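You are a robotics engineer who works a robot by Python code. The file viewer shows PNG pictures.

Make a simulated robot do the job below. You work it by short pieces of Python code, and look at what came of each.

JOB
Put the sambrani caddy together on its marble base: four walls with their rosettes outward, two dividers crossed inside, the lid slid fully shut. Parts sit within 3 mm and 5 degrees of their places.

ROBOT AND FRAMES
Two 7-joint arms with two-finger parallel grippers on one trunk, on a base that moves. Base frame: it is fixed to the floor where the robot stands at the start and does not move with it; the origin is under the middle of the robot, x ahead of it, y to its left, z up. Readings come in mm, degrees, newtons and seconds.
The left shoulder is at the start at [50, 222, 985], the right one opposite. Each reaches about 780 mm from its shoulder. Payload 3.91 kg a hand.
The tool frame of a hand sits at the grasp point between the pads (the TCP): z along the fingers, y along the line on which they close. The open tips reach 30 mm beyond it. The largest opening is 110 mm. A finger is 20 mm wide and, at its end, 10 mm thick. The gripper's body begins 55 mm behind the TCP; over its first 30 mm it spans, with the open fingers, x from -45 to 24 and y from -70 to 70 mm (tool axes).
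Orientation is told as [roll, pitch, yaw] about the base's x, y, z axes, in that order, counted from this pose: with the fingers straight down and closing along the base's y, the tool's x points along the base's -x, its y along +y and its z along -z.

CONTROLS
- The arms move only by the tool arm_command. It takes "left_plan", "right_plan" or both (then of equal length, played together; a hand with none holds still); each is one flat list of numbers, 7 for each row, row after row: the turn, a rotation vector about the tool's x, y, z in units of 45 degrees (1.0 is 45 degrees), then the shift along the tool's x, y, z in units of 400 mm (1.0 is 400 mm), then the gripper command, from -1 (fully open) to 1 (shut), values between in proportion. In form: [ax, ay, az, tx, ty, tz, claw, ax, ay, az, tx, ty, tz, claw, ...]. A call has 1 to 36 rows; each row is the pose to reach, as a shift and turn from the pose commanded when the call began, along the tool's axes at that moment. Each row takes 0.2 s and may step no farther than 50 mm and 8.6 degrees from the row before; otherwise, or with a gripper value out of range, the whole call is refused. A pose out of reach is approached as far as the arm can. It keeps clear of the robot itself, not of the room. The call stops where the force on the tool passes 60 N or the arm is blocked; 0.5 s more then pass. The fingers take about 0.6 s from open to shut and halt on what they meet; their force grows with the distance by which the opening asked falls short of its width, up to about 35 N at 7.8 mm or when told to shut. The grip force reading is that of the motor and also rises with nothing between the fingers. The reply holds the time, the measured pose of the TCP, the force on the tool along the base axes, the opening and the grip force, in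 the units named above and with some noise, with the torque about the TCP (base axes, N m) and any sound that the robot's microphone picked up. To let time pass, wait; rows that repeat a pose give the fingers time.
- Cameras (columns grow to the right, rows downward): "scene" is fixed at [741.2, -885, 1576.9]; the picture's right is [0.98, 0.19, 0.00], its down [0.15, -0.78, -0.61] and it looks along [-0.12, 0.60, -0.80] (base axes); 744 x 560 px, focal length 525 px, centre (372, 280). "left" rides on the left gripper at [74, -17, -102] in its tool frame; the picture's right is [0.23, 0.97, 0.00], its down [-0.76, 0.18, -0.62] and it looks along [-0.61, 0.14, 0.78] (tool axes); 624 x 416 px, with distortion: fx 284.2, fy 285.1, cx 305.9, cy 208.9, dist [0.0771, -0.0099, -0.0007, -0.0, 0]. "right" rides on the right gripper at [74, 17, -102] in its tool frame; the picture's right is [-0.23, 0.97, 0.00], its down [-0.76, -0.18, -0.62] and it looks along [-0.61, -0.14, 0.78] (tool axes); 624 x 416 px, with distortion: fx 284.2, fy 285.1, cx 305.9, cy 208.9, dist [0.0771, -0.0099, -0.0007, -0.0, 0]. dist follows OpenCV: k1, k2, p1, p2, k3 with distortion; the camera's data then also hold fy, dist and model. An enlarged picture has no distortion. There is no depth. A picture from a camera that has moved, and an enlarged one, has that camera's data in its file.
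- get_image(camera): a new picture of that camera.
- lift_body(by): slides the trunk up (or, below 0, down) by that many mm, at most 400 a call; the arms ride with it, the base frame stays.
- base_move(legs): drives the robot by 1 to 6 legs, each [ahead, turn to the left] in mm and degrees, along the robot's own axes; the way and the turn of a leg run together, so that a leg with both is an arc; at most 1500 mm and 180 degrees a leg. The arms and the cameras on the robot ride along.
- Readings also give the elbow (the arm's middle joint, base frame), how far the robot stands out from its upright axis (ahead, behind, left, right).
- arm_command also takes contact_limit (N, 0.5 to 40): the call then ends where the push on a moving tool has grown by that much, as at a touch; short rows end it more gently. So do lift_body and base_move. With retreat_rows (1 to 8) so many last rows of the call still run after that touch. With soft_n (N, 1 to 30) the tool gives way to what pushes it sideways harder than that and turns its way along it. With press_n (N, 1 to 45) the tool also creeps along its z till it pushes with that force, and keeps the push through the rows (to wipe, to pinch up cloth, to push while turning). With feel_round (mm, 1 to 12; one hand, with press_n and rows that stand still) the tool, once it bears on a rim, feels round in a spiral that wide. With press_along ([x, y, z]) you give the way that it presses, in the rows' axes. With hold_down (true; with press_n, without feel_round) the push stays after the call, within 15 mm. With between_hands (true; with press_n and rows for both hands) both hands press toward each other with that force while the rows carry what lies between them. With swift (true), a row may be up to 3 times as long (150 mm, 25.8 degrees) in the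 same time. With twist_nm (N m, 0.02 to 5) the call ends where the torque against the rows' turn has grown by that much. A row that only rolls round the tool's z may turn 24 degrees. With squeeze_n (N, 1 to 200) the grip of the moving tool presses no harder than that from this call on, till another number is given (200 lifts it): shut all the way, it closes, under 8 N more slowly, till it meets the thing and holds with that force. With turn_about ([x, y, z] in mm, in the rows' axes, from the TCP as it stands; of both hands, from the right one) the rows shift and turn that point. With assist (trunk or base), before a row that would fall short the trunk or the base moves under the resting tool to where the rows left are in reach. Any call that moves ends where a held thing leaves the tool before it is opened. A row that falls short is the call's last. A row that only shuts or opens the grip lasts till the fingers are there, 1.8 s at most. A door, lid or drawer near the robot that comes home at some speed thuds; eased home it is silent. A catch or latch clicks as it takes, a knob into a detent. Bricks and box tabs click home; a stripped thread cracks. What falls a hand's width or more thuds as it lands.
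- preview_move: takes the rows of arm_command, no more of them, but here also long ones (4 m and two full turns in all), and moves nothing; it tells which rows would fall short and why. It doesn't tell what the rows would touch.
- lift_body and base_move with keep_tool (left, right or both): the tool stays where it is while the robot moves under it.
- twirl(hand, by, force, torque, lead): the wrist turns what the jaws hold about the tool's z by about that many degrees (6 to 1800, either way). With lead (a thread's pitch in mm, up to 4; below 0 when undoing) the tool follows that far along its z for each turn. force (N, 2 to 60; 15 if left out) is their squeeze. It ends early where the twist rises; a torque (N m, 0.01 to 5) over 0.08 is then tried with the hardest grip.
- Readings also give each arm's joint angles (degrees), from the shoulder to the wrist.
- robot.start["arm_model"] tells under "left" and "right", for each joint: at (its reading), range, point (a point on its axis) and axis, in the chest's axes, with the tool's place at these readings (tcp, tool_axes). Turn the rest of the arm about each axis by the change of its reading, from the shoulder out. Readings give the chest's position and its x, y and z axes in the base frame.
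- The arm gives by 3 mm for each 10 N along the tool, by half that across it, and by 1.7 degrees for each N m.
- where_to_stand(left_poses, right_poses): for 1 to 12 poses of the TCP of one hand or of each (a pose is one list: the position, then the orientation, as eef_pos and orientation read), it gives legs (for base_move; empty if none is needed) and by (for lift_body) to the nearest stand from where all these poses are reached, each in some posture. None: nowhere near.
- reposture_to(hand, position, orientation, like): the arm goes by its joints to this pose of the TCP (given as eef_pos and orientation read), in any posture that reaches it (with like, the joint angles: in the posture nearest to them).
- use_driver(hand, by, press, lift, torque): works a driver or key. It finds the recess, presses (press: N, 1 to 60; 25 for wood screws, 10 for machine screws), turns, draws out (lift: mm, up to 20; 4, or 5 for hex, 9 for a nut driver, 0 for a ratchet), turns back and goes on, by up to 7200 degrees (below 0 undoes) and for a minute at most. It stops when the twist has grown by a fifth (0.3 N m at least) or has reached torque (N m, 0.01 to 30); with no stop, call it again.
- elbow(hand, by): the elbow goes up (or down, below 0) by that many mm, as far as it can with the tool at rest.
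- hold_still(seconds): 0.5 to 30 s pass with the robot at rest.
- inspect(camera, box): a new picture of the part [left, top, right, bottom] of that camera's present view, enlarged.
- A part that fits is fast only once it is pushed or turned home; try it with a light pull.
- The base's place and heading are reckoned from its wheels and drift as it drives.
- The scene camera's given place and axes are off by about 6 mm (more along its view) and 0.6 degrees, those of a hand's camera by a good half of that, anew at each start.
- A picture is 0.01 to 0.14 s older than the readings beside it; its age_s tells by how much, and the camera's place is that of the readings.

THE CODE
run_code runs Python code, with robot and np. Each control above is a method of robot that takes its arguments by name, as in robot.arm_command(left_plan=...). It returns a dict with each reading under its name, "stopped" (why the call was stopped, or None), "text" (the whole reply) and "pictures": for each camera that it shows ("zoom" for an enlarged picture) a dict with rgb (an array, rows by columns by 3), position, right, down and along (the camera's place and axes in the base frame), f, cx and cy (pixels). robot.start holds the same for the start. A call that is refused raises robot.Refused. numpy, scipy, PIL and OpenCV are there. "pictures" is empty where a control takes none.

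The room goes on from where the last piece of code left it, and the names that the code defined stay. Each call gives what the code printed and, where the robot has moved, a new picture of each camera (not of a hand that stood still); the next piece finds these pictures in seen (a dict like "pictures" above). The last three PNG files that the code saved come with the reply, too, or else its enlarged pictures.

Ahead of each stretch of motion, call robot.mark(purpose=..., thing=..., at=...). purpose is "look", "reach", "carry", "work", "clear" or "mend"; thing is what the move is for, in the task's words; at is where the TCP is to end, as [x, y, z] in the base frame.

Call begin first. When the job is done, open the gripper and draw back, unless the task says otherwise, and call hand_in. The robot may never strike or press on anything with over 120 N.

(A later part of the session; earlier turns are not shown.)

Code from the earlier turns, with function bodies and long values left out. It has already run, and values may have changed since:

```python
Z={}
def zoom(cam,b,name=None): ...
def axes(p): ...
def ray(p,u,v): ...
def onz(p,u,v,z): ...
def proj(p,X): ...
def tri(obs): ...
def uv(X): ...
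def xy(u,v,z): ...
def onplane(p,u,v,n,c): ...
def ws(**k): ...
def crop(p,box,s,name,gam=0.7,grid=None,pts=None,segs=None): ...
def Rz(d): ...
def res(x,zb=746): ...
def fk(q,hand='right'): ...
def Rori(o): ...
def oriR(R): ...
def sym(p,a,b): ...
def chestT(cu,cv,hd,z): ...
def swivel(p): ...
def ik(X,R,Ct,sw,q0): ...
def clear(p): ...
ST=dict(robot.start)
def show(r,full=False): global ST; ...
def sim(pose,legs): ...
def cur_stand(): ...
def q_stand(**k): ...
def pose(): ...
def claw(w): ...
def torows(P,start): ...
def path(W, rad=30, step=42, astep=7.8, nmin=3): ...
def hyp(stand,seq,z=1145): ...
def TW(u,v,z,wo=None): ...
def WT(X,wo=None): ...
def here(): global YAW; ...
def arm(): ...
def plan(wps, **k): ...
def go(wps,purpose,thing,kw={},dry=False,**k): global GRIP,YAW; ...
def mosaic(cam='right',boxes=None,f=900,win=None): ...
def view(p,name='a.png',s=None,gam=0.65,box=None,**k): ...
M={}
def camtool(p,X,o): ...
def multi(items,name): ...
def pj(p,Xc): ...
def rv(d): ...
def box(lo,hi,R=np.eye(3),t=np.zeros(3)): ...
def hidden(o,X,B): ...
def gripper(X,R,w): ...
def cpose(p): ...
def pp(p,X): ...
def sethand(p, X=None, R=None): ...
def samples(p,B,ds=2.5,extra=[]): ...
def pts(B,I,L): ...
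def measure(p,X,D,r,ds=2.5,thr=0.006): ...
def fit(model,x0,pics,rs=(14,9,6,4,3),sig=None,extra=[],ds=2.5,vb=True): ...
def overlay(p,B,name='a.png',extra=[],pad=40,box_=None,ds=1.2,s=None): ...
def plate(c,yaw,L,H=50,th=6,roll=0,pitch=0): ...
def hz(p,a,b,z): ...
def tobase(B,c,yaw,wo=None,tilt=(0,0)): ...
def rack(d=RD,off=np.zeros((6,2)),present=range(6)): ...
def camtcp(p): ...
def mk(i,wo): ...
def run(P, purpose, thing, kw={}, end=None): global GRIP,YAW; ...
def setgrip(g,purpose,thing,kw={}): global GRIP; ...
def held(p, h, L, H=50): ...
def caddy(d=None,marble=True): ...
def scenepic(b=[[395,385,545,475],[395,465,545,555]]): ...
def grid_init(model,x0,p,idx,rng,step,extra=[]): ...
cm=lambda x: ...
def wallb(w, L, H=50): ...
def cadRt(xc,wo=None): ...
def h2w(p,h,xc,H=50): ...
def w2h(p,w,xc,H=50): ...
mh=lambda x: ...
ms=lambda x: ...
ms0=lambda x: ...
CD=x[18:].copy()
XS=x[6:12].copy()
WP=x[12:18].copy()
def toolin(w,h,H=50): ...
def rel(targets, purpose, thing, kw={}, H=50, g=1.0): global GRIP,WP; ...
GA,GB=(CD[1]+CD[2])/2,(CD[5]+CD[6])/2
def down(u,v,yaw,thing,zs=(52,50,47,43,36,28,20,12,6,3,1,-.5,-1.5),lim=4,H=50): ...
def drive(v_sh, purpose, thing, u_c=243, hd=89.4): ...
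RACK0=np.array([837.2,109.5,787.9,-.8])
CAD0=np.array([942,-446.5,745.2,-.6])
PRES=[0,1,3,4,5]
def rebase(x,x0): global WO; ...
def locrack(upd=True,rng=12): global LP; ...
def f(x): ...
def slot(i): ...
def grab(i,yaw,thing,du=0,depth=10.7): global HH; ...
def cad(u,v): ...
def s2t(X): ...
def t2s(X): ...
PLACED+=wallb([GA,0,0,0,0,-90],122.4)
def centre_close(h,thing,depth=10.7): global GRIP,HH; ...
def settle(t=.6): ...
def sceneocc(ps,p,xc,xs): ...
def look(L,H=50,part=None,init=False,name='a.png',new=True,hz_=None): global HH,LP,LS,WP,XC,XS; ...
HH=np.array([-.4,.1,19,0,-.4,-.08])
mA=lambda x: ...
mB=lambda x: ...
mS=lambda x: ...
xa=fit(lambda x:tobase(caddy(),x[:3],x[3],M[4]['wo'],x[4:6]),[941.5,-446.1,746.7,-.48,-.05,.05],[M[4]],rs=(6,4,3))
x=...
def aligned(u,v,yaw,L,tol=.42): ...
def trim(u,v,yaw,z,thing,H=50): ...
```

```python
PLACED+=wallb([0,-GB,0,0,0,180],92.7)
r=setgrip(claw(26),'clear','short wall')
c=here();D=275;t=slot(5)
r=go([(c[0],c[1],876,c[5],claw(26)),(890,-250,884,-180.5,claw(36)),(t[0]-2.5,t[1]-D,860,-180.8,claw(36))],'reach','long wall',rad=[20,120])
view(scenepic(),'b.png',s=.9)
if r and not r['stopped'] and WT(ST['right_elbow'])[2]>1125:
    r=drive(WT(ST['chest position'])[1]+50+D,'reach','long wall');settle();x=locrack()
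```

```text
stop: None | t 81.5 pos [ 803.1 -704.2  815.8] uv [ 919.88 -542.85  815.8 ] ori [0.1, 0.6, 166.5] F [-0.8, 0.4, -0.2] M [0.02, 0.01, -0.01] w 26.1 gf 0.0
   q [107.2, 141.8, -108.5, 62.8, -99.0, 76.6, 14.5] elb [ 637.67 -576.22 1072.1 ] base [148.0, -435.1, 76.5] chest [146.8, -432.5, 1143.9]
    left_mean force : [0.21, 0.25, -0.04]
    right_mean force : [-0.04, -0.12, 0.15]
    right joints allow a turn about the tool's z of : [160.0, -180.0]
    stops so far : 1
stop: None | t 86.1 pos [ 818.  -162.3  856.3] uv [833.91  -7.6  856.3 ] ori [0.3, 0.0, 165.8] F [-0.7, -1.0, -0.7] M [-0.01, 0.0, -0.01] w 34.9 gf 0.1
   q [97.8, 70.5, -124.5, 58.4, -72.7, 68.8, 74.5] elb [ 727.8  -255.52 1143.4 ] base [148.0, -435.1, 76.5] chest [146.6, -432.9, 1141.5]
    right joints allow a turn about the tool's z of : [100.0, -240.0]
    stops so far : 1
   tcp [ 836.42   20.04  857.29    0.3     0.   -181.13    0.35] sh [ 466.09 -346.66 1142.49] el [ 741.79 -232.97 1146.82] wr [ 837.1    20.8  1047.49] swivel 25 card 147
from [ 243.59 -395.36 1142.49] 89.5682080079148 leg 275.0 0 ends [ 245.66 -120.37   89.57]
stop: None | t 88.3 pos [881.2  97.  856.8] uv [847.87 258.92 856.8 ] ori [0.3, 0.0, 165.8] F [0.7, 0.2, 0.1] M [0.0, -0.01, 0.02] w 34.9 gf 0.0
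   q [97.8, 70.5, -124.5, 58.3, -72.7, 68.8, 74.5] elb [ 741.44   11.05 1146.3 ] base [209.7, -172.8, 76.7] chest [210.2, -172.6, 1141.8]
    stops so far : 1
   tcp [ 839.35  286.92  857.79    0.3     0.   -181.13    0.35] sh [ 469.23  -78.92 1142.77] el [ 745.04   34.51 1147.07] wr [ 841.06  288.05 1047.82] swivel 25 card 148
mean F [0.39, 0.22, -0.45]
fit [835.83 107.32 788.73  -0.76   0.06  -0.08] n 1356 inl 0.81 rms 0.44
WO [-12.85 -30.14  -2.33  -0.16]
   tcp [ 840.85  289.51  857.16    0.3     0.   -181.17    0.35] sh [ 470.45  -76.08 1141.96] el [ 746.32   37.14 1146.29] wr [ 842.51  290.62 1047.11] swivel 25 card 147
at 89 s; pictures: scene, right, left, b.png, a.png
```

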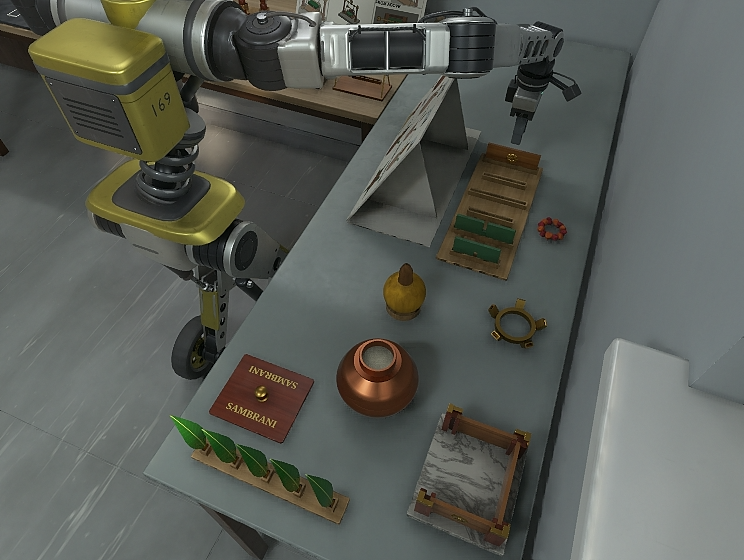

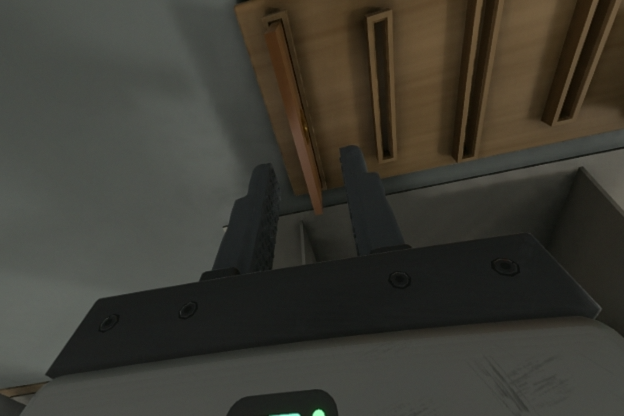

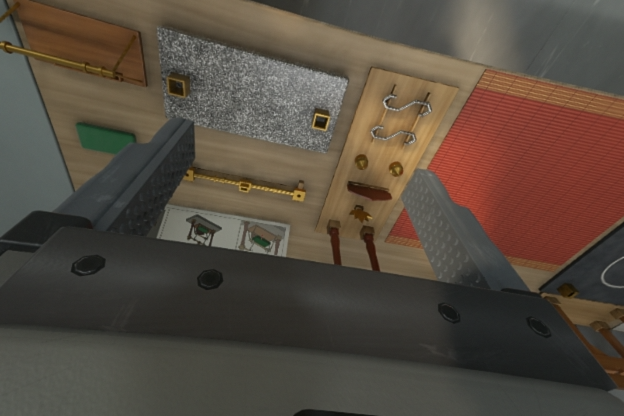

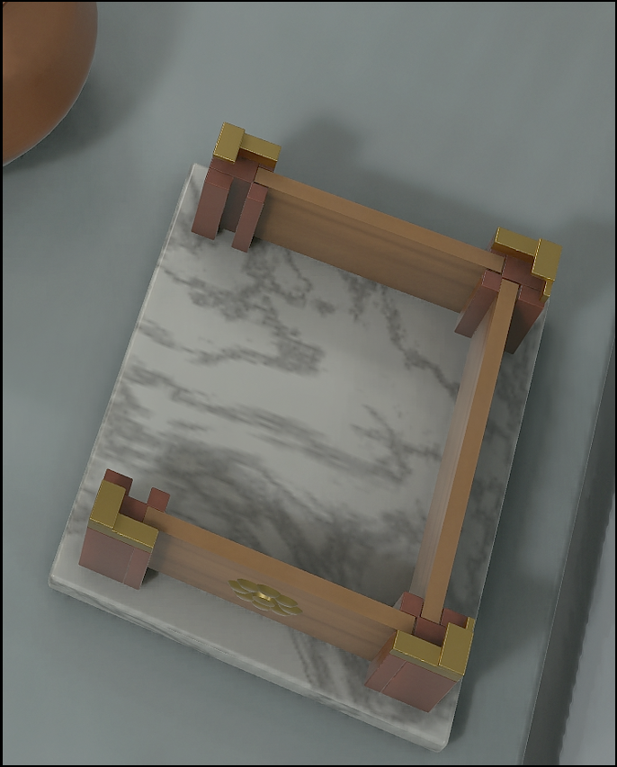

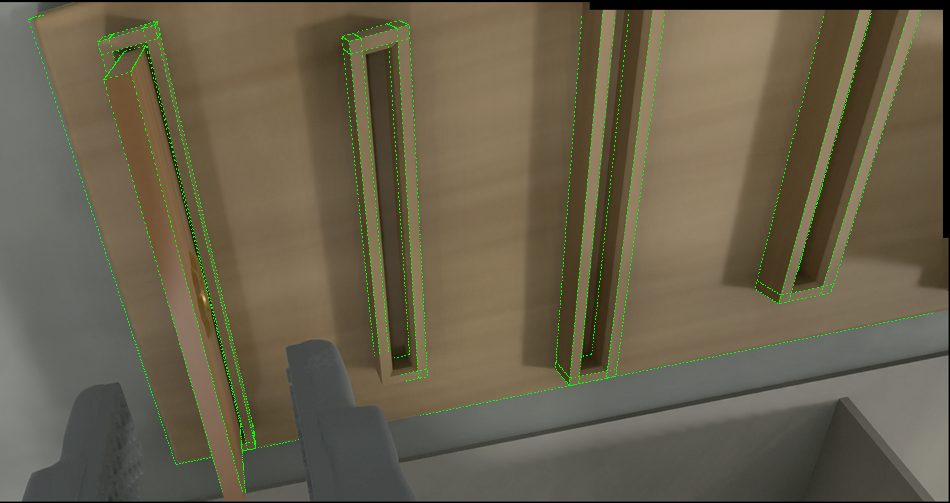

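```python
def grab(i,yaw,thing,du=0,depth=10.7):
    global HH
    c=slot(i)+Rz(RACK0[3])@[du,0,-2.3*(i<2)]
    r=go([(c[0],c[1],c[2]+42,yaw+RACK0[3],claw(28)),(c[0],c[1],c[2]+30-depth,yaw+RACK0[3],claw(22))],'reach',thing,step=20,rad=10)
    if r is None or r['stopped']: return False
    x=locrack(upd=False,rng=4)
    top=TW(*(x[:3]+Rz(x[3])@[0,(i-2)*62,-2.3*(i<2)]));h=LP['Rt'].T@(top-LP['Xt']);print('part top in tool',h)
    if fit.score<.6 or abs(h[1])>4 or abs(h[2]-30+depth)>4: print('NOT CLOSED');return False
    if abs(h[1])>1 or abs(h[2]-30+depth)>1: centre_close(h,thing,depth)
    else: HH=np.r_[h[0],0,h[2],0,0,0];setgrip(1,'reach',thing)
    return 4<ST['right_gripper_width']<5.8 and ST['right_grip_force']>30
if grab(5,-180,'long wall'):
    PRES.remove(5);HZ=HH[2]
    c=here();t=cad(-GA,0);D=268
    r=go([(c[0],c[1],886,c[5],1),(872,30,890,-215,1),(t[0]+3,t[1]+D,888,-270.4,1)],'carry','long wall',rad=[22,120])
    if r and not r['stopped']:
        r=drive(WT(ST['chest position'])[1]+50-D,'carry','long wall');settle()
        XC=np.r_[CAD0+[1.5,1,1,.2],0,0];look(122.4,init=True,hz_=HZ-.4)
```

```text
stop: None | t 90.2 pos [882.8 104.7 806.4] uv [848.01 266.79 806.4 ] ori [-0.3, -0.2, 166.3] F [0.3, -0.9, 0.8] M [0.0, 0.01, -0.05] w 20.7 gf 0.1
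   q [87.1, 65.4, -123.0, 51.0, -66.4, 62.1, 70.3] elb [ 730.91   35.01 1123.  ] base [210.1, -169.7, 76.3] chest [210.3, -172.2, 1141.8]
    right joints allow a turn about the tool's z of : [100.0, -240.0]
    stops so far : 1
   tcp [ 840.66  296.96  806.56   -0.3    -0.2  -180.67    0.6 ] sh [ 470.45  -76.08 1141.96] el [ 735.07   60.27 1124.01] wr [842.14 296.32 996.91] swivel 33 card 123
fit [838.11 109.82 787.44  -0.77   0.04  -0.13] n 1009 inl 0.81 rms 0.51
   tcp [ 840.66  296.96  806.56   -0.3    -0.2  -180.67    0.6 ] sh [ 470.45  -76.08 1141.96] el [ 735.07   60.27 1124.01] wr [842.14 296.32 996.91] swivel 33 card 123
part top in tool [ 0.05  1.25 19.11]
stop: None | t 91.2 pos [881.9 102.5 804.7] uv [847.54 264.46 804.7 ] ori [-0.4, -0.2, 166.3] F [-0.1, 1.0, 0.2] M [0.06, -0.01, 0.0] w 4.8 gf 34.9
   q [87.4, 66.0, -123.1, 51.9, -66.8, 61.9, 70.6] elb [ 734.79   33.31 1125.4 ] base [210.1, -169.7, 76.3] chest [210.3, -172.1, 1141.8]
    left_mean force : [0.05, 0.01, -0.18]
    right_mean force : [0.0, 0.44, 0.03]
    right joints allow a turn about the tool's z of : [100.0, -240.0]
    stops so far : 1
stop: None | t 95.4 pos [ 826.1 -370.7  892.1] uv [ 880.56 -210.88  892.1 ] ori [-0.2, 0.4, 76.4] F [-0.5, -0.4, 0.0] M [-0.02, 0.01, 0.01] w 4.8 gf 35.2
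   q [87.2, 146.7, -101.7, 91.1, -88.2, 76.7, 124.1] elb [ 628.93 -336.07 1148.3 ] base [210.1, -169.7, 76.3] chest [209.5, -172.1, 1140.0]
    right joints allow a turn about the tool's z of : [50.0, -290.0]
    stops so far : 1
   tcp [ 892.6  -178.99  892.26   -0.2     0.4  -270.57    1.  ] sh [ 469.65  -76.17 1140.16] el [ 647.56 -315.39 1147.7 ] wr [ 892.57 -177.42 1082.36] swivel 11 card 265
from [ 247.1  -124.5  1140.16] 89.3285375447859 leg -268.0 0 ends [ 243.96 -392.48   89.33]
stop: None | t 97.5 pos [ 767.3 -625.3  893.8] uv [ 870.06 -471.97  893.8 ] ori [-0.2, 0.3, 76.9] F [0.0, 0.0, 0.3] M [0.01, 0.02, -0.02] w 4.8 gf 34.4
   q [87.2, 146.6, -101.7, 91.0, -88.2, 76.8, 124.0] elb [ 619.38 -597.9  1147.4 ] base [149.2, -432.6, 76.8] chest [147.6, -431.4, 1140.0]
    stops so far : 1
   tcp [ 892.7  -440.29  893.96   -0.2     0.3  -270.07    1.  ] sh [ 467.51 -341.35 1140.14] el [ 647.34 -579.15 1147.6 ] wr [ 891.5  -439.63 1082.28] swivel 11 card 430
mean F [-0.18, 0.1, 0.02]
hand only: caddy [ 945.31 -441.41  747.16   -0.38    0.1     0.08] part [-52.16  -0.39  77.83  -0.54   0.31  90.22] scores 0.78 1.00
joint 0.88: caddy [ 945.3  -441.36  747.29   -0.39    0.18    0.09] scene shift [ 0.02  0.03 -0.   -0.01 -0.    0.  ] 
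  part [-52.21  -0.37  78.15  -0.57   0.37  90.22] sd [0.06 0.06 0.26 0.06 0.08 0.05]
  in hand [ 0.62  0.   18.44  0.2   0.05  0.02]
at 98 s; pictures: scene, right, left, a.png
```

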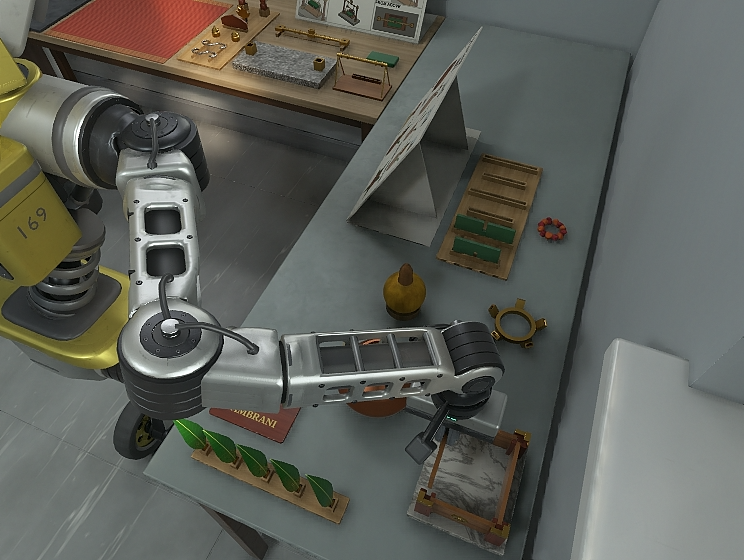

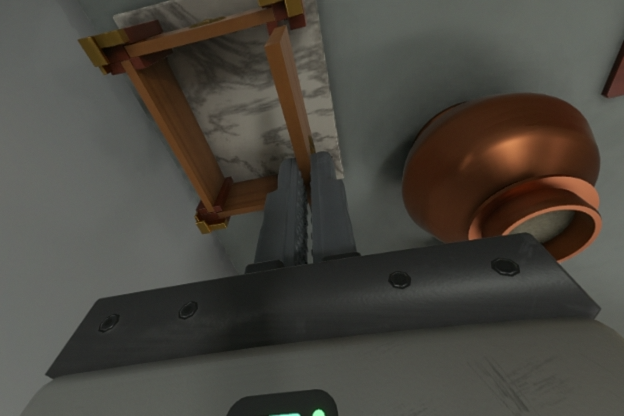

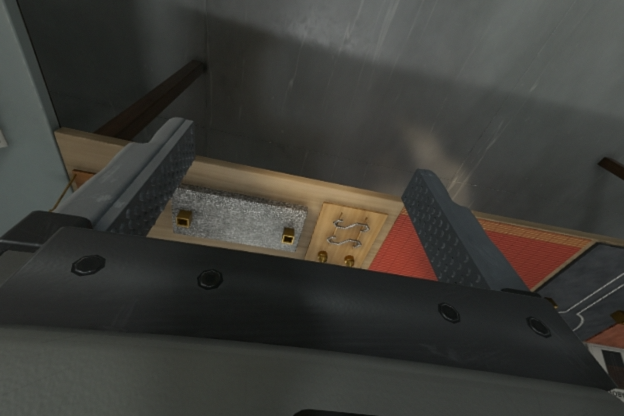

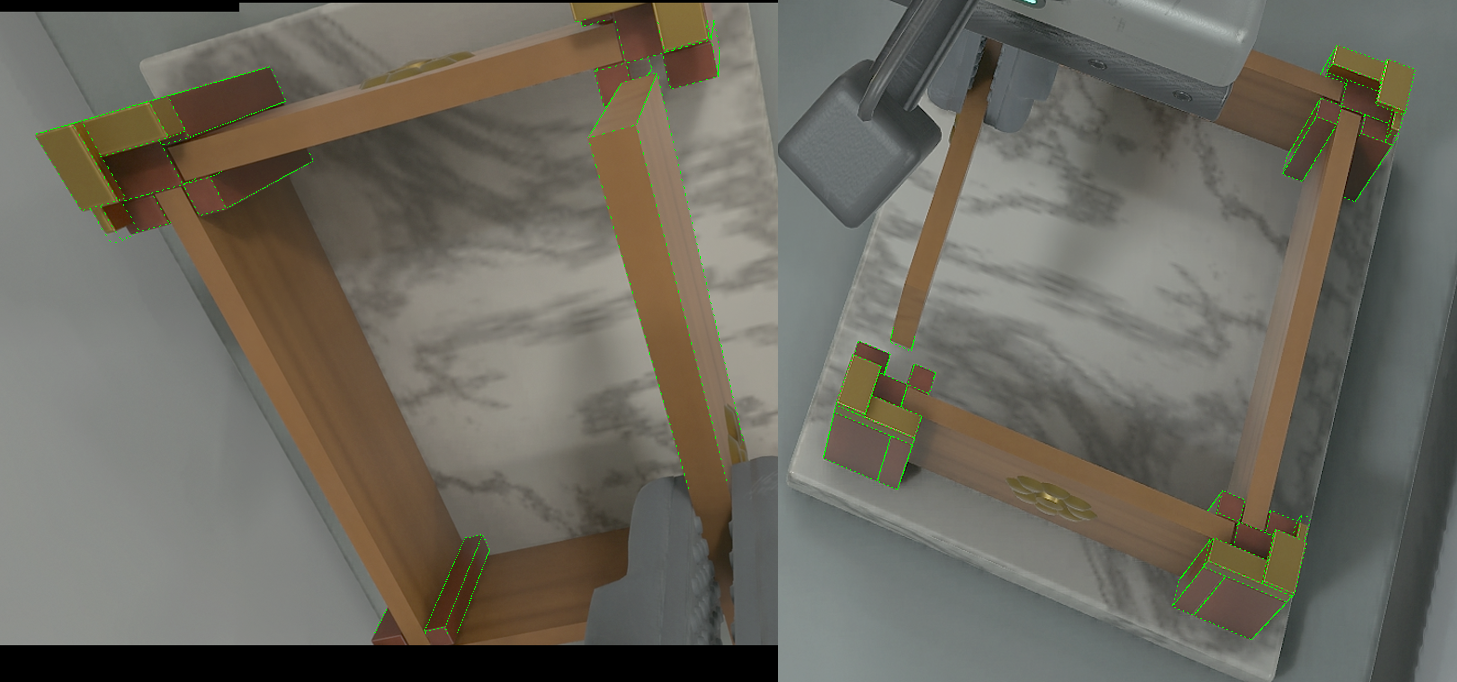

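```python
M[6]=LP;M[6]['xc']=XC.copy()
def approach(u,v,yaw,z,thing,H=50):
    t=np.array([u,v,z,0,0,WP[5]+(yaw-WP[5]+180)%360-180]);w=WP.copy();T_=[]
    for f,fz in [(.4,.12),(.8,.35),(1,.62),(1,.84),(1,.96),(1,1)]:
        q=w+(t-w)*f;q[2]=w[2]+(z-w[2])*fz;T_.append(q)
    r=rel(T_,'carry',thing,H=H);settle(.5)
approach(-GA,0,90,53,'long wall');look(122.4,hz_=18.6)
```

```text
stop: None | t 100.5 pos [ 769.1 -626.9  867.9] uv [ 872.12 -473.2   867.9 ] ori [0.6, -0.1, 76.9] F [0.0, 1.2, -0.3] M [0.0, 0.01, -0.02] w 4.8 gf 35.2
   q [84.6, 143.8, -107.4, 88.5, -84.6, 70.0, 123.1] elb [ 632.52 -590.43 1155.8 ] base [149.0, -433.1, 76.8] chest [147.8, -431.9, 1142.9]
    right joints allow a turn about the tool's z of : [50.0, -290.0]
    stops so far : 1
   tcp [ 894.82 -441.44  868.06    0.6    -0.1  -270.07    1.  ] sh [ 467.8  -341.77 1143.06] el [ 658.66 -570.41 1158.61] wr [ 896.42 -439.73 1059.95] swivel 18 card 431
mean F [0.0, 0.1, -0.47]
hand only: caddy [ 945.18 -443.57  746.14   -0.42    0.02    0.08] part [-50.87   1.14  53.34   0.25   0.06  90.22] scores 0.76 1.00
joint 0.87: caddy [ 945.15 -443.55  746.26   -0.43    0.07    0.06] scene shift [ 0.03  0.03 -0.   -0.   -0.    0.  ] 
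  part [-50.85   1.16  53.53   0.24   0.08  90.24] sd [0.06 0.06 0.27 0.06 0.08 0.05]
  in hand [ 0.63  0.03 18.31  0.17  0.01 -0.  ]
at 101 s; pictures: scene, right, a.png
```

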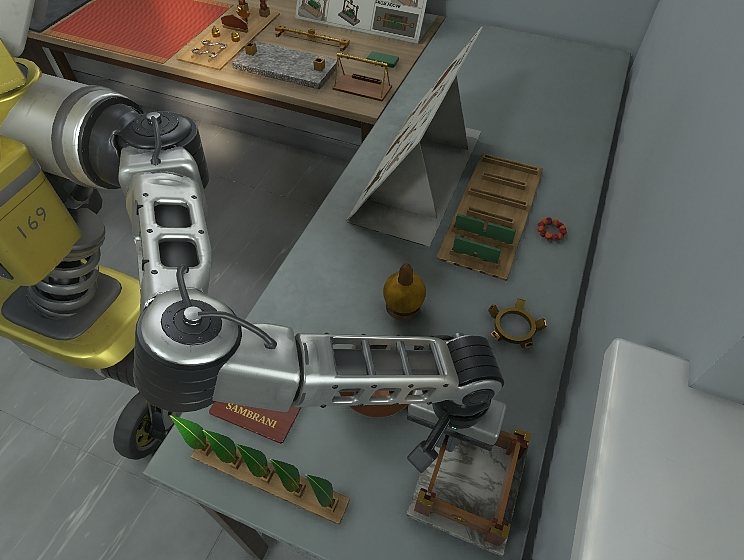

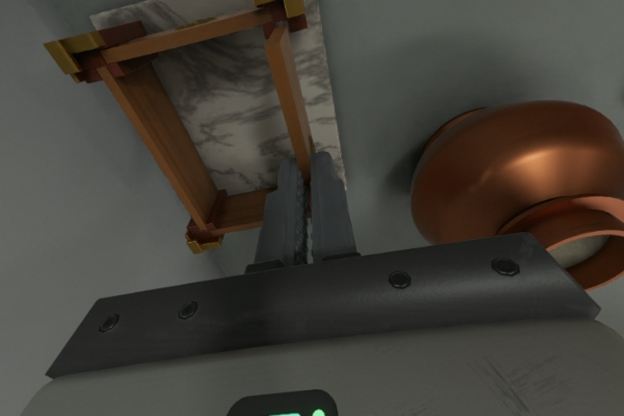

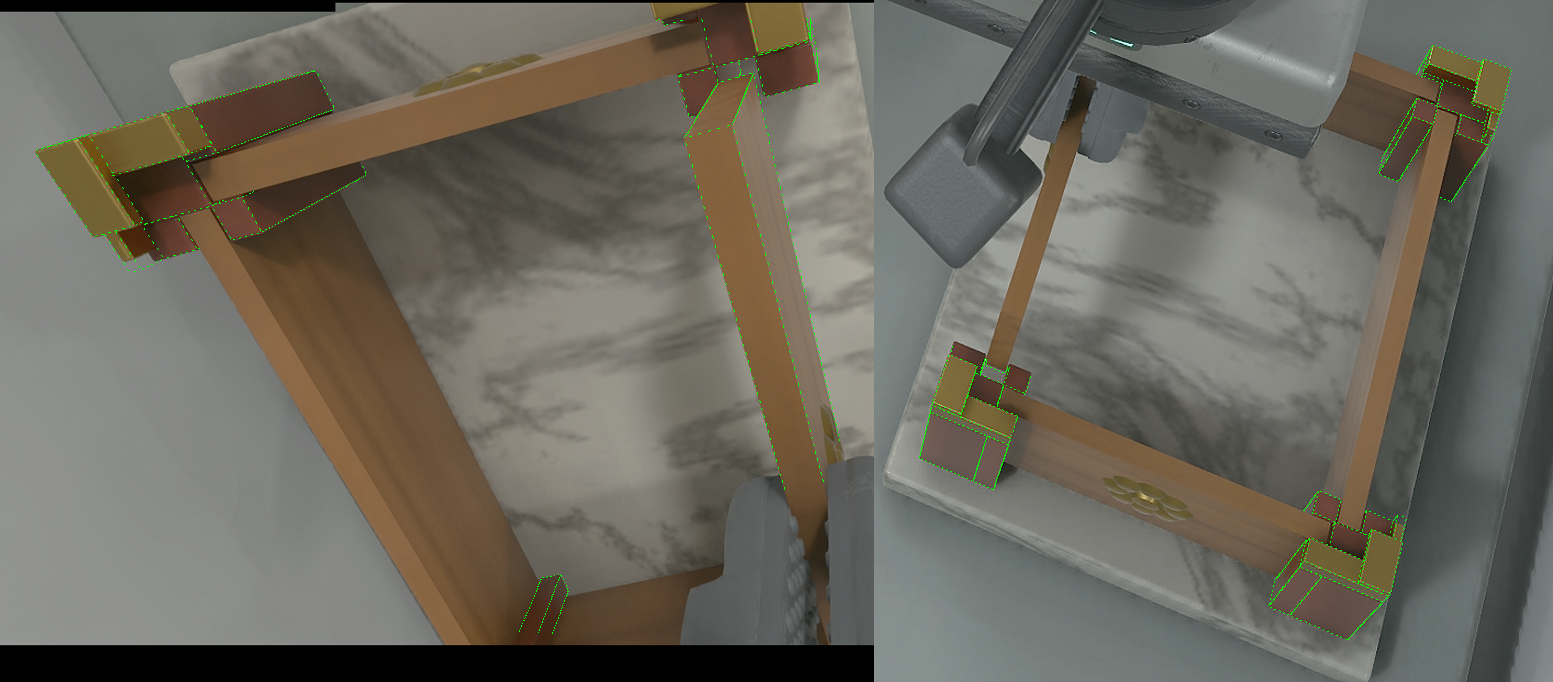

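```python
WP[1]=1.0;WP[3]=.15;WP[5]=90.15
trim(-GA,0,90,52,'long wall');look(122.4,hz_=18.6)
if aligned(-GA,0,90,122):
    WP[:2]=(WP[:2]+[-GA,0])/2
    r=down(-GA,0,90,'long wall',zs=(51,50,49,47,43,36,28,20,12,6,3,1,-.5,-1.5));look(122.4,hz_=18.6)
```

```text
stop: None | t 101.9 pos [ 769.1 -625.9  867.6] uv [ 871.94 -472.22  867.6 ] ori [0.3, 0.0, 76.5] F [-0.1, 0.1, -0.4] M [-0.01, -0.01, 0.02] w 4.8 gf 35.4
   q [79.2, 142.7, -109.0, 88.8, -79.8, 65.2, 122.7] elb [ 634.4  -586.92 1175.1 ] base [149.0, -433.1, 76.8] chest [146.9, -431.7, 1140.3]
    right joints allow a turn about the tool's z of : [50.0, -290.0]
    stops so far : 1
   tcp [ 894.59 -440.47  867.76    0.3     0.   -270.47    1.  ] sh [ 466.88 -341.78 1140.43] el [ 661.96 -564.5  1176.21] wr [ 894.19 -440.91 1057.3 ] swivel 25 card 430
mean F [0.0, 0.09, -0.88]
hand only: caddy [ 945.54 -441.52  747.12   -0.47    0.08    0.11] part [-51.06   0.    52.13  -0.01   0.04  89.93] scores 0.81 0.97
joint 0.88: caddy [ 945.5  -441.5   747.21   -0.47    0.13    0.13] scene shift [ 0.03  0.03 -0.   -0.   -0.    0.  ] 
  part [-51.06   0.01  52.36  -0.06   0.06  89.95] sd [0.05 0.06 0.27 0.06 0.08 0.05]
  in hand [ 0.63  0.03 18.27  0.16  0.02 -0.01]
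along 0.01 across at the ends 0.41
stop: stopped in row 11 (right hand): the force on the tool changed by as much as was asked; the commanded pose now lies on the row's line, as far along as the tool got | t 105.5 pos [ 767.9 -626.9  826.2] uv [ 870.94 -473.43  826.2 ] ori [0.2, 0.0, 76.6] F [-0.3, -1.5, -1.2] M [-0.03, -0.09, 0.03] w 4.8 gf 34.5
   q [76.7, 137.6, -118.1, 86.0, -74.9, 54.5, 121.4] elb [ 655.34 -572.78 1178.8 ] base [149.0, -433.1, 76.8] chest [148.1, -432.9, 1140.9]
    right joints allow a turn about the tool's z of : [130.0, -290.0]
    stops so far : 1
    stopped in row 11 (right hand) : the force on the tool changed by as much as was asked; the commanded pose now lies on the row's line, as far along as the tool got
   tcp [ 893.65 -441.71  826.36    0.2     0.   -270.37    1.  ] sh [ 468.32 -342.67 1141.04] el [ 681.74 -547.39 1179.62] wr [ 895.16 -441.95 1016.29] swivel 35 card 431
part bottom about 10.75666733786693
hand only: caddy [ 944.82 -442.9   746.13   -0.42    0.01    0.1 ] part [-51.22   0.01  11.54  -0.1    0.22  90.08] scores 0.83 0.99
joint 0.89: caddy [ 944.81 -442.88  746.21   -0.43    0.03    0.1 ] scene shift [ 0.01  0.06 -0.   -0.02 -0.    0.  ] 
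  part [-51.24  -0.02  11.68  -0.12   0.22  90.09] sd [0.06 0.27 0.28 0.06 0.29 0.07]
  in hand [ 0.62  0.01 18.37  0.19  0.15 -0.05]
at 106 s; pictures: scene, right, a.png
```

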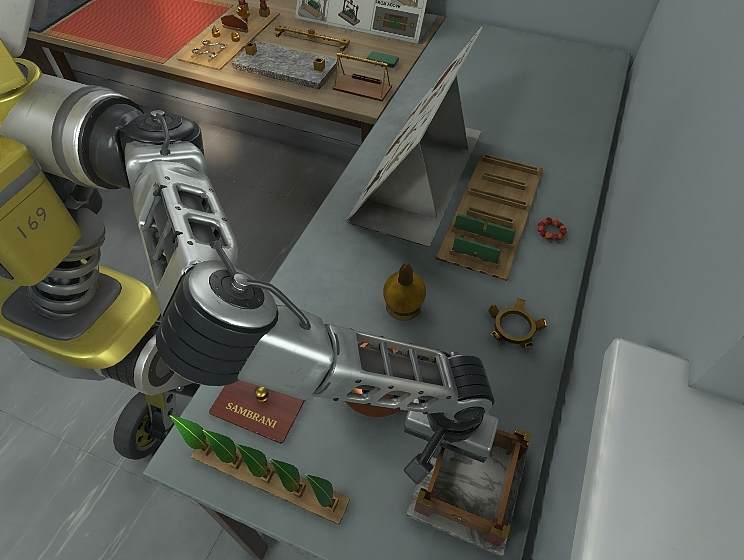

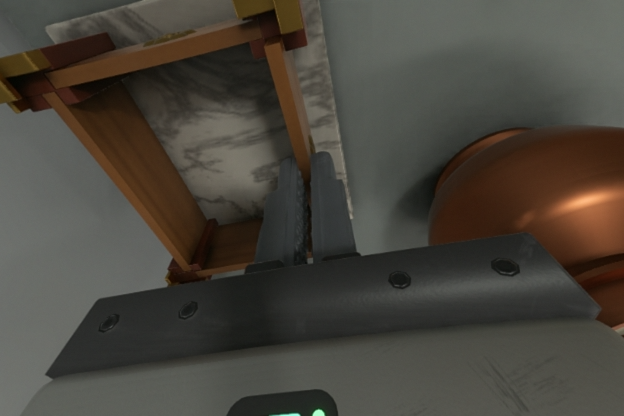

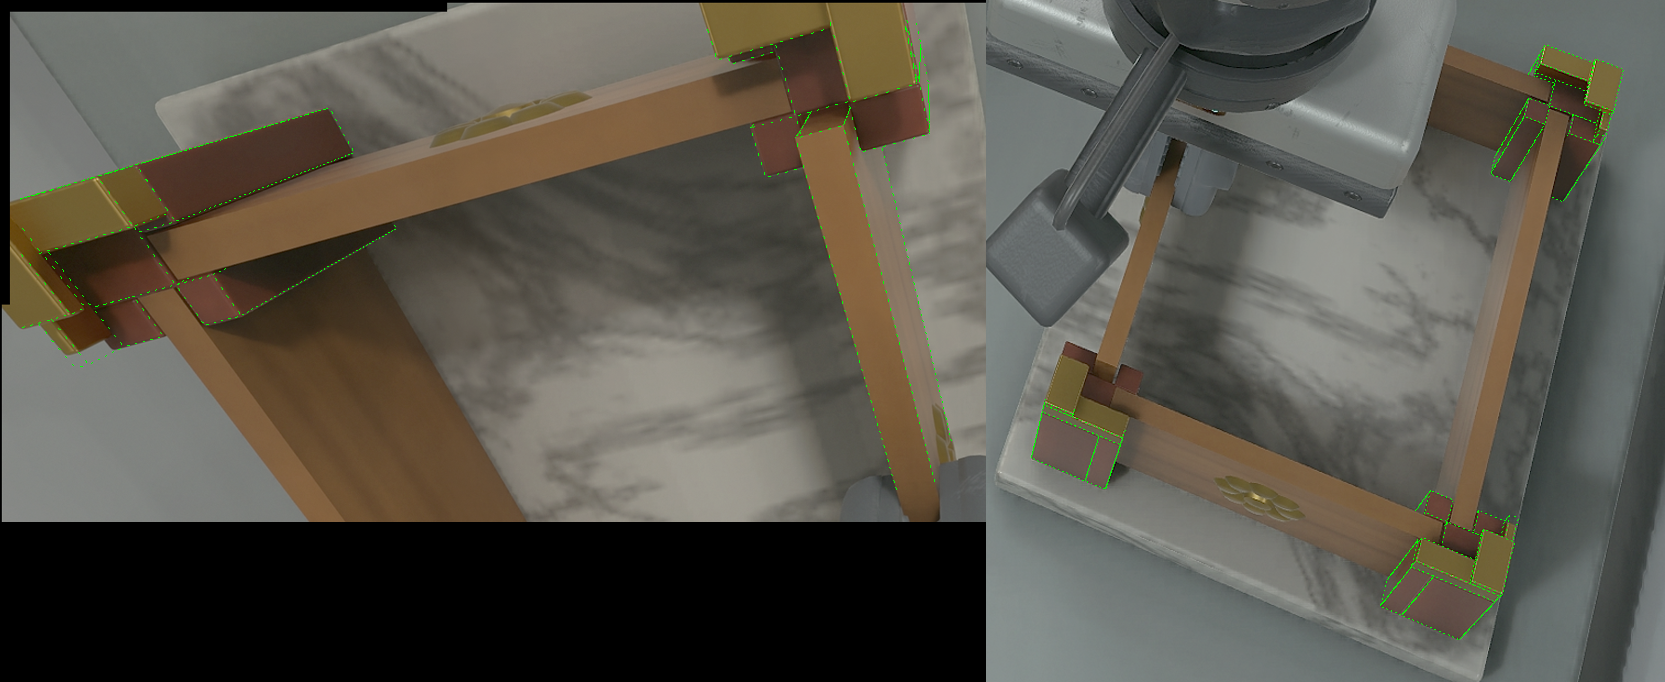

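```python
r=down(-GA,0,90,'long wall',zs=(10,7,4,2,.5,-.7,-1.7),lim=6);look(122.4,hz_=18.6)
```

```text
stop: stopped in row 7 (right hand): the force on the tool changed by as much as was asked; the commanded pose now lies on the row's line, as far along as the tool got | t 107.8 pos [ 768.2 -626.5  813.9] uv [ 871.16 -472.98  813.9 ] ori [0.4, -0.2, 76.5] F [-0.3, -1.0, 0.5] M [-0.05, 0.03, 0.0] w 4.8 gf 34.9
   q [78.2, 136.5, -120.4, 84.5, -74.6, 53.4, 120.7] elb [ 659.9  -568.36 1172.  ] base [149.0, -433.1, 76.8] chest [148.0, -432.8, 1140.9]
    right joints allow a turn about the tool's z of : [120.0, -290.0]
    stops so far : 1
    stopped in row 7 (right hand) : the force on the tool changed by as much as was asked; the commanded pose now lies on the row's line, as far along as the tool got
   tcp [ 893.85 -441.25  814.06    0.4    -0.2  -270.47    1.  ] sh [ 468.2  -342.6  1141.06] el [ 685.28 -544.62 1172.83] wr [ 896.36 -442.64 1004.31] swivel 36 card 431
part bottom about -0.6211865308878259
hand only: caddy [ 944.75 -442.25  745.01   -0.5     0.04    0.05] part [-51.13  -0.25   0.4    0.12   0.3   89.97] scores 0.75 0.98
joint 0.87: caddy [ 944.83 -442.22  745.09   -0.52    0.09    0.  ] scene shift [-0.    0.01 -0.   -0.01 -0.    0.  ] 
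  part [-51.23  -0.33   0.52   0.16   0.36  90.  ] sd [0.07 0.49 0.28 0.07 0.5  0.09]
  in hand [ 0.67 -0.   18.44  0.17  0.49  0.04]
at 108 s; pictures: scene, right, a.png
```

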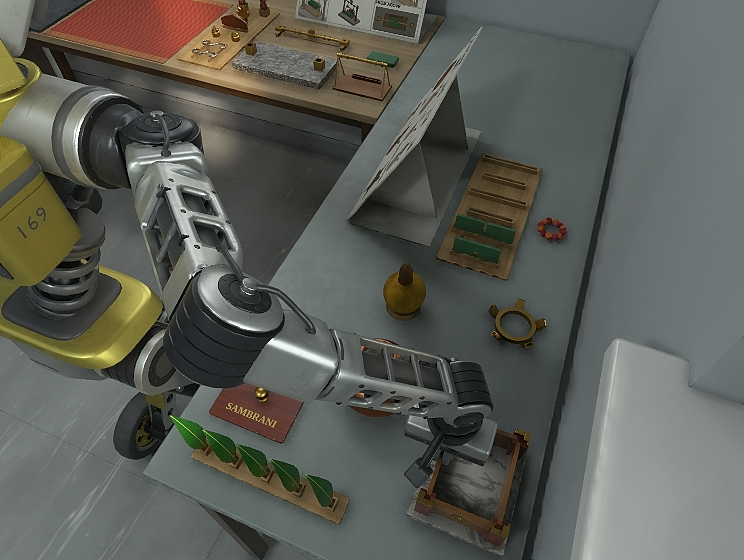

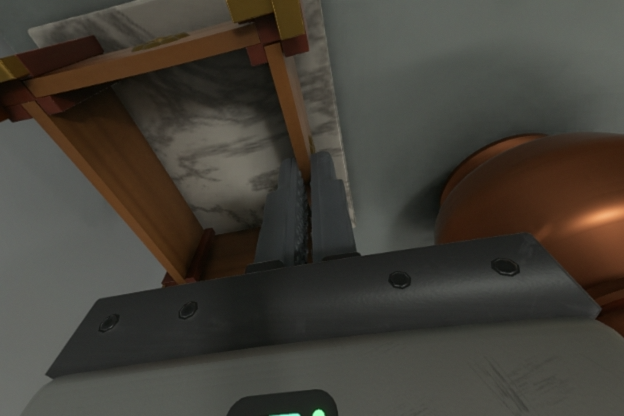

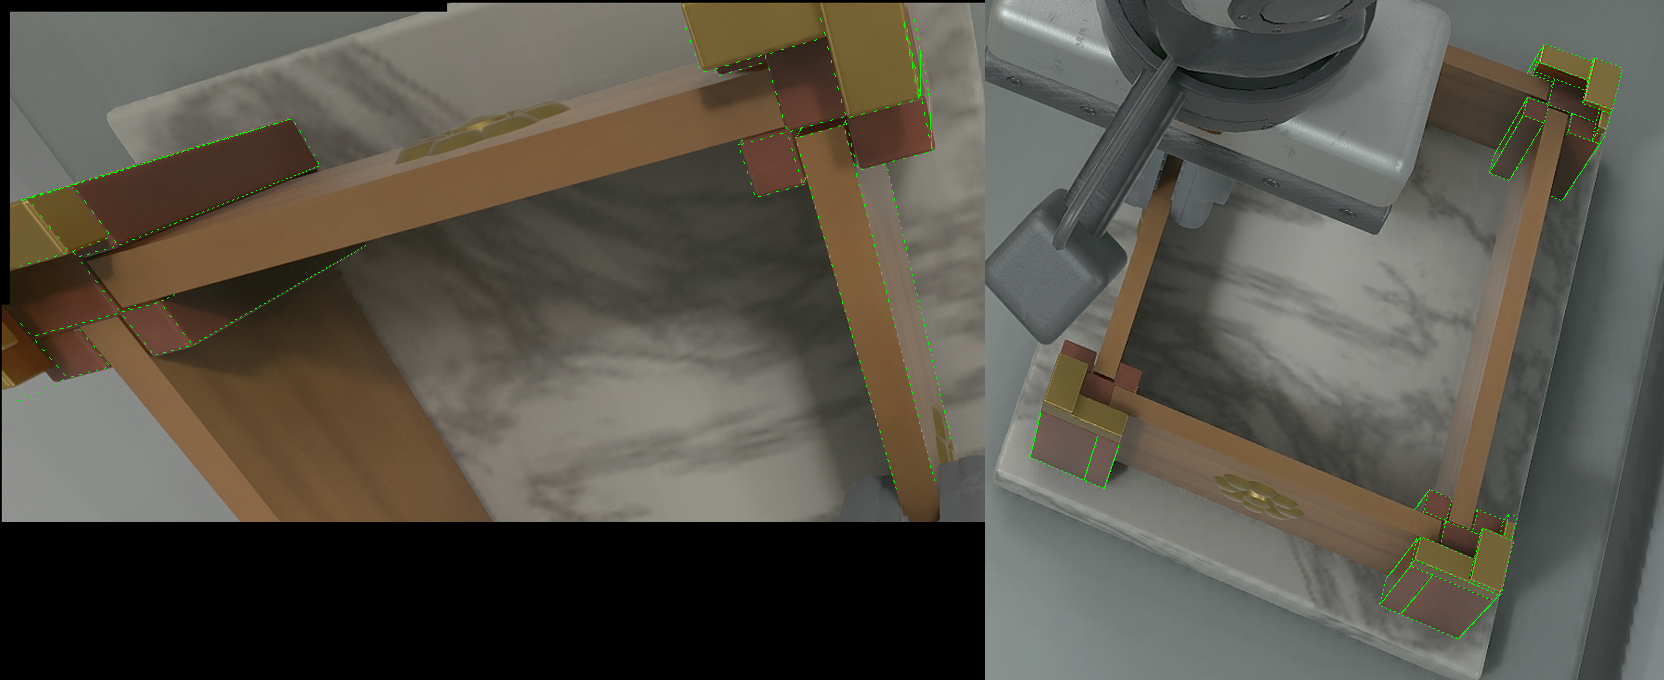

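```python
PLACED+=wallb([-GA,0,0,0,0,90],122.4)
CAD0=np.array([943.5,-446.3,746.3,-.42]);rebase(np.array([945.1,-442.5,746.3,-.44]),CAD0)
r=setgrip(claw(26),'clear','long wall')
c=here();t=slot(1)
r=go([(c[0],c[1],876,c[5],claw(26)),(880,-200,884,-225,claw(36)),(t[0],t[1],852,-180.8,claw(36))],'reach','long divider',rad=[20,120])
view(scenepic(),'b.png',s=.9)
x=locrack()
```

```text
WO [-11.01 -26.38  -2.35  -0.16]
stop: None | t 108.5 pos [ 768.3 -626.4  813.9] uv [ 871.24 -472.86  813.9 ] ori [0.4, -0.2, 76.5] F [-0.3, -0.1, 0.4] M [-0.02, 0.0, -0.05] w 25.8 gf 0.0
   q [78.2, 136.5, -120.4, 84.5, -74.6, 53.4, 120.7] elb [ 659.9  -568.36 1172.  ] base [149.0, -433.1, 76.8] chest [148.0, -432.8, 1140.9]
    left_mean force : [-0.31, 0.11, -0.02]
    right_mean force : [-0.17, -0.09, 0.21]
    right joints allow a turn about the tool's z of : [120.0, -290.0]
    stops so far : 1
stop: None | t 112.2 pos [ 824.9 -135.9  853.4] uv [835.79  19.62 853.4 ] ori [-0.2, -0.3, 166.2] F [0.5, 0.3, 0.4] M [-0.02, -0.04, 0.0] w 34.9 gf 0.0
   q [72.7, 66.7, -83.9, 49.4, -88.5, 78.0, 72.8] elb [ 720.41 -235.84 1103.3 ] base [149.0, -433.1, 76.8] chest [147.9, -432.0, 1141.2]
    right joints allow a turn about the tool's z of : [100.0, -240.0]
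    stops so far : 1
   tcp [ 836.72   45.66  853.56   -0.2    -0.3  -180.75    0.35] sh [ 466.3  -345.83 1141.36] el [ 731.87 -215.64 1102.97] wr [ 837.39   46.58 1044.24] swivel 6 card 137
fit [835.59 108.38 786.32  -0.71  -0.07   0.07] n 1941 inl 0.77 rms 0.50
WO [-12.16 -27.43  -2.25  -1.73]
   tcp [ 838.23   46.78  855.13   -0.2    -0.3  -180.85    0.35] sh [ 467.17 -344.11 1142.94] el [ 732.95 -214.36 1104.55] wr [ 838.9    47.7  1045.82] swivel 6 card 138
at 112 s; pictures: scene, right, b.png, a.png
```

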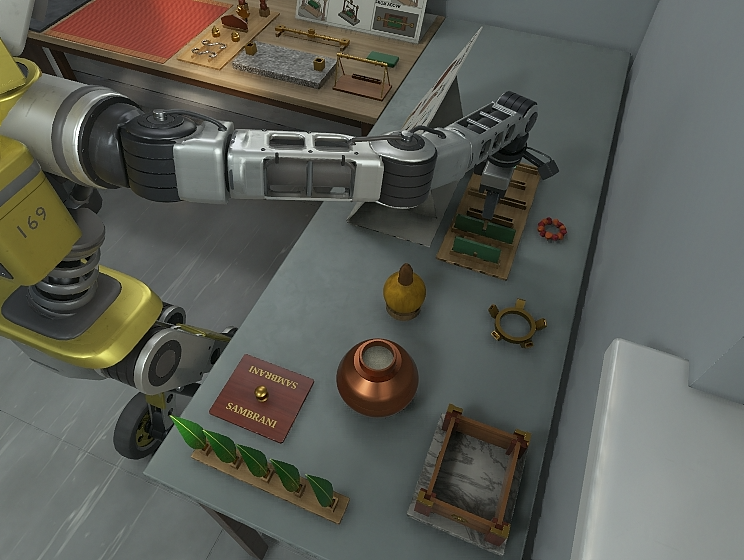

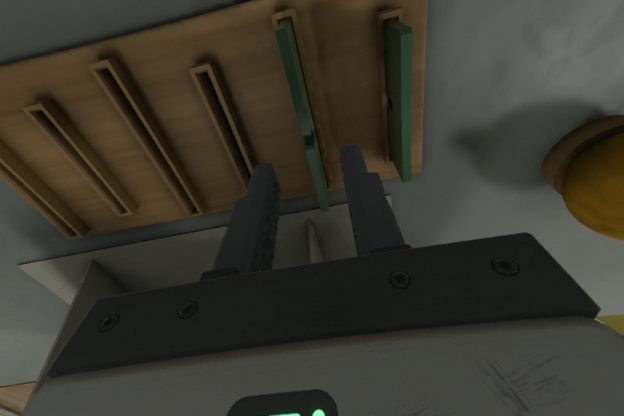

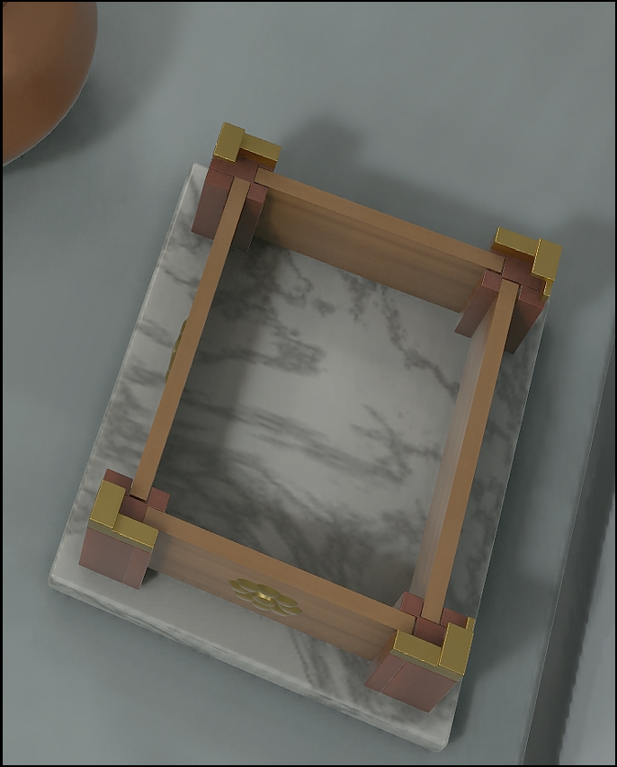

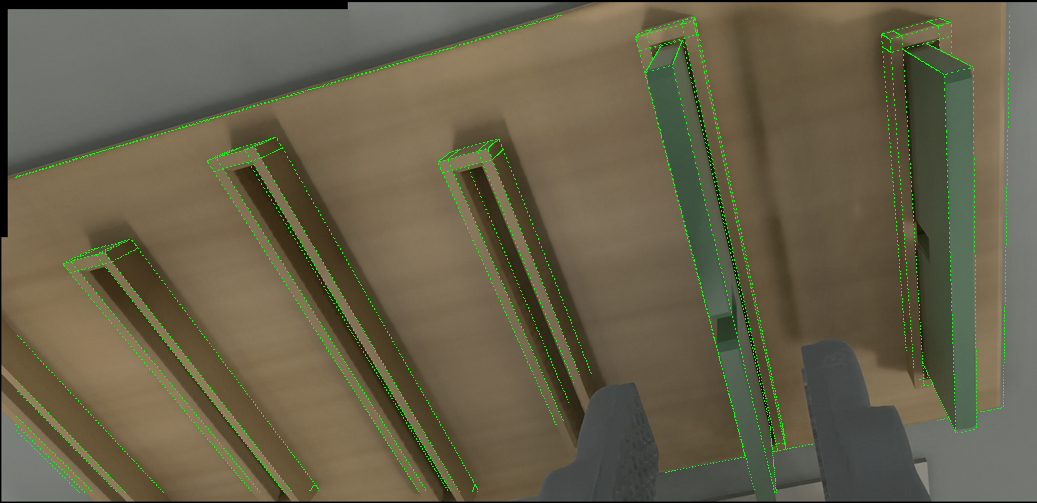

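```python
HD=47.7
def divb(w,L,up,H=HD,c=1.5,n=3.7):
    R=Rz(w[5])@rv([w[3],w[4],0]);t=np.array(w[:3],float);B=[]
    z=(lambda a:a) if up else (lambda a:H-a)
    for s in (-1,1):
        B+=[box([s*n,-3,z(c)],[s*L/2,3,z(H-c)],R,t),box([s*(n+c),-3,z(H-c)],[s*(L/2-c),3,z(H)],R,t)]
    B+=[box([-n,-3,z(c)],[n,3,z(H/2)],R,t),box([-L/2+c,-3,z(0)],[L/2-c,3,z(c)],R,t)]
    return B
def div2(w,L,H=HD,c=1.5):
    R=Rz(w[5])@rv([w[3],w[4],0]);t=np.array(w[:3],float)
    return [box([-L/2,-2.94,c],[L/2,2.94,H-c],R,t),box([-L/2+c,-3,0],[L/2-c,3,H],R,t)]
if grab(1,-180,'long divider',depth=16):
    PRES.remove(1);HZ=HH[2]
    c=here();t=cad(0,0)
    r=go([(c[0],c[1],880,c[5],1),(890,-170,882,-140,1),(t[0]+1,t[1]+1,880,-90.4,1)],'carry','long divider',rad=[22,120])
    if r and not r['stopped']:
        settle(.5);XC=np.r_[CAD0,0,0];look(123.2,HD,lambda w:div2(w,123.2),init=True,hz_=HZ-.4)
```

```text
stop: None | t 113.3 pos [ 824.5 -134.1  797.8] uv [835.06  21.31 797.8 ] ori [0.1, 0.2, 166.1] F [0.3, 0.3, -0.5] M [-0.03, 0.03, -0.03] w 23.6 gf 0.0
   q [65.9, 61.4, -84.1, 41.5, -86.3, 71.4, 69.8] elb [ 707.24 -221.03 1076.3 ] base [149.0, -433.1, 76.8] chest [148.0, -431.9, 1141.2]
    right joints allow a turn about the tool's z of : [100.0, -240.0]
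    stops so far : 1
   tcp [ 837.44   48.44  799.53    0.1     0.2  -180.95    0.6 ] sh [ 467.24 -343.97 1142.93] el [ 719.34 -197.8  1079.52] wr [837.31  49.51 988.62] swivel 11 card 116
fit [837.66 109.92 789.31  -0.82  -0.01   0.07] n 1250 inl 0.73 rms 0.61
   tcp [ 837.44   48.44  799.53    0.1     0.2  -180.95    0.6 ] sh [ 467.24 -343.97 1142.93] el [ 719.34 -197.8  1079.52] wr [837.31  49.51 988.62] swivel 11 card 116
part top in tool [-0.7   0.52 12.52]
stop: None | t 114.4 pos [ 824.1 -134.4  798.9] uv [834.72  20.94 798.9 ] ori [0.1, 0.2, 166.1] F [0.8, -0.5, 0.4] M [0.03, -0.01, 0.01] w 5.1 gf 35.1
   q [66.0, 61.7, -84.1, 42.2, -86.5, 71.4, 70.1] elb [ 710.45 -222.97 1078.5 ] base [149.0, -433.1, 76.8] chest [147.9, -431.9, 1141.2]
    left_mean force : [-0.17, 0.06, -0.13]
    right_mean force : [-0.14, -0.37, 0.07]
    right joints allow a turn about the tool's z of : [100.0, -240.0]
    stops so far : 1
stop: None | t 118.3 pos [ 817.7 -639.4  876. ] uv [ 922.2  -476.46  876.  ] ori [0.1, 0.3, -103.1] F [-0.8, 0.0, 0.1] M [-0.01, 0.02, -0.01] w 5.1 gf 34.4
   q [78.8, 134.5, -108.6, 73.2, -73.5, 67.1, -65.9] elb [ 666.61 -559.16 1172.2 ] base [149.0, -433.1, 76.8] chest [147.9, -433.2, 1141.2]
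    right joints allow a turn about the tool's z of : [300.0, -100.0]
    stops so far : 1
   tcp [ 944.09 -445.52  877.73    0.1     0.3   -90.15    1.  ] sh [ 467.43 -345.26 1142.93] el [ 692.46 -538.41 1174.53] wr [ 945.08 -447.23 1068.64] swivel 26 card 434
mean F [0.2, 0.0, -0.51]
hand only: caddy [ 943.64 -445.78  747.43   -0.44   -0.09    0.04] part [  0.82  -0.59  68.9    0.05  -0.04 -89.75] scores 0.90 0.91
joint 0.90: caddy [ 943.64 -445.8   747.43   -0.43   -0.12   -0.  ] scene shift [ 0.01  0.06 -0.    0.01 -0.    0.  ] 
  part [  0.92  -0.64  68.87   0.05  -0.1  -89.7 ] sd [0.03 0.07 0.19 0.04 0.1  0.03]
  in hand [-0.75  0.01 13.63  0.02 -0.46 -0.13]
at 119 s; pictures: scene, right, a.png
```

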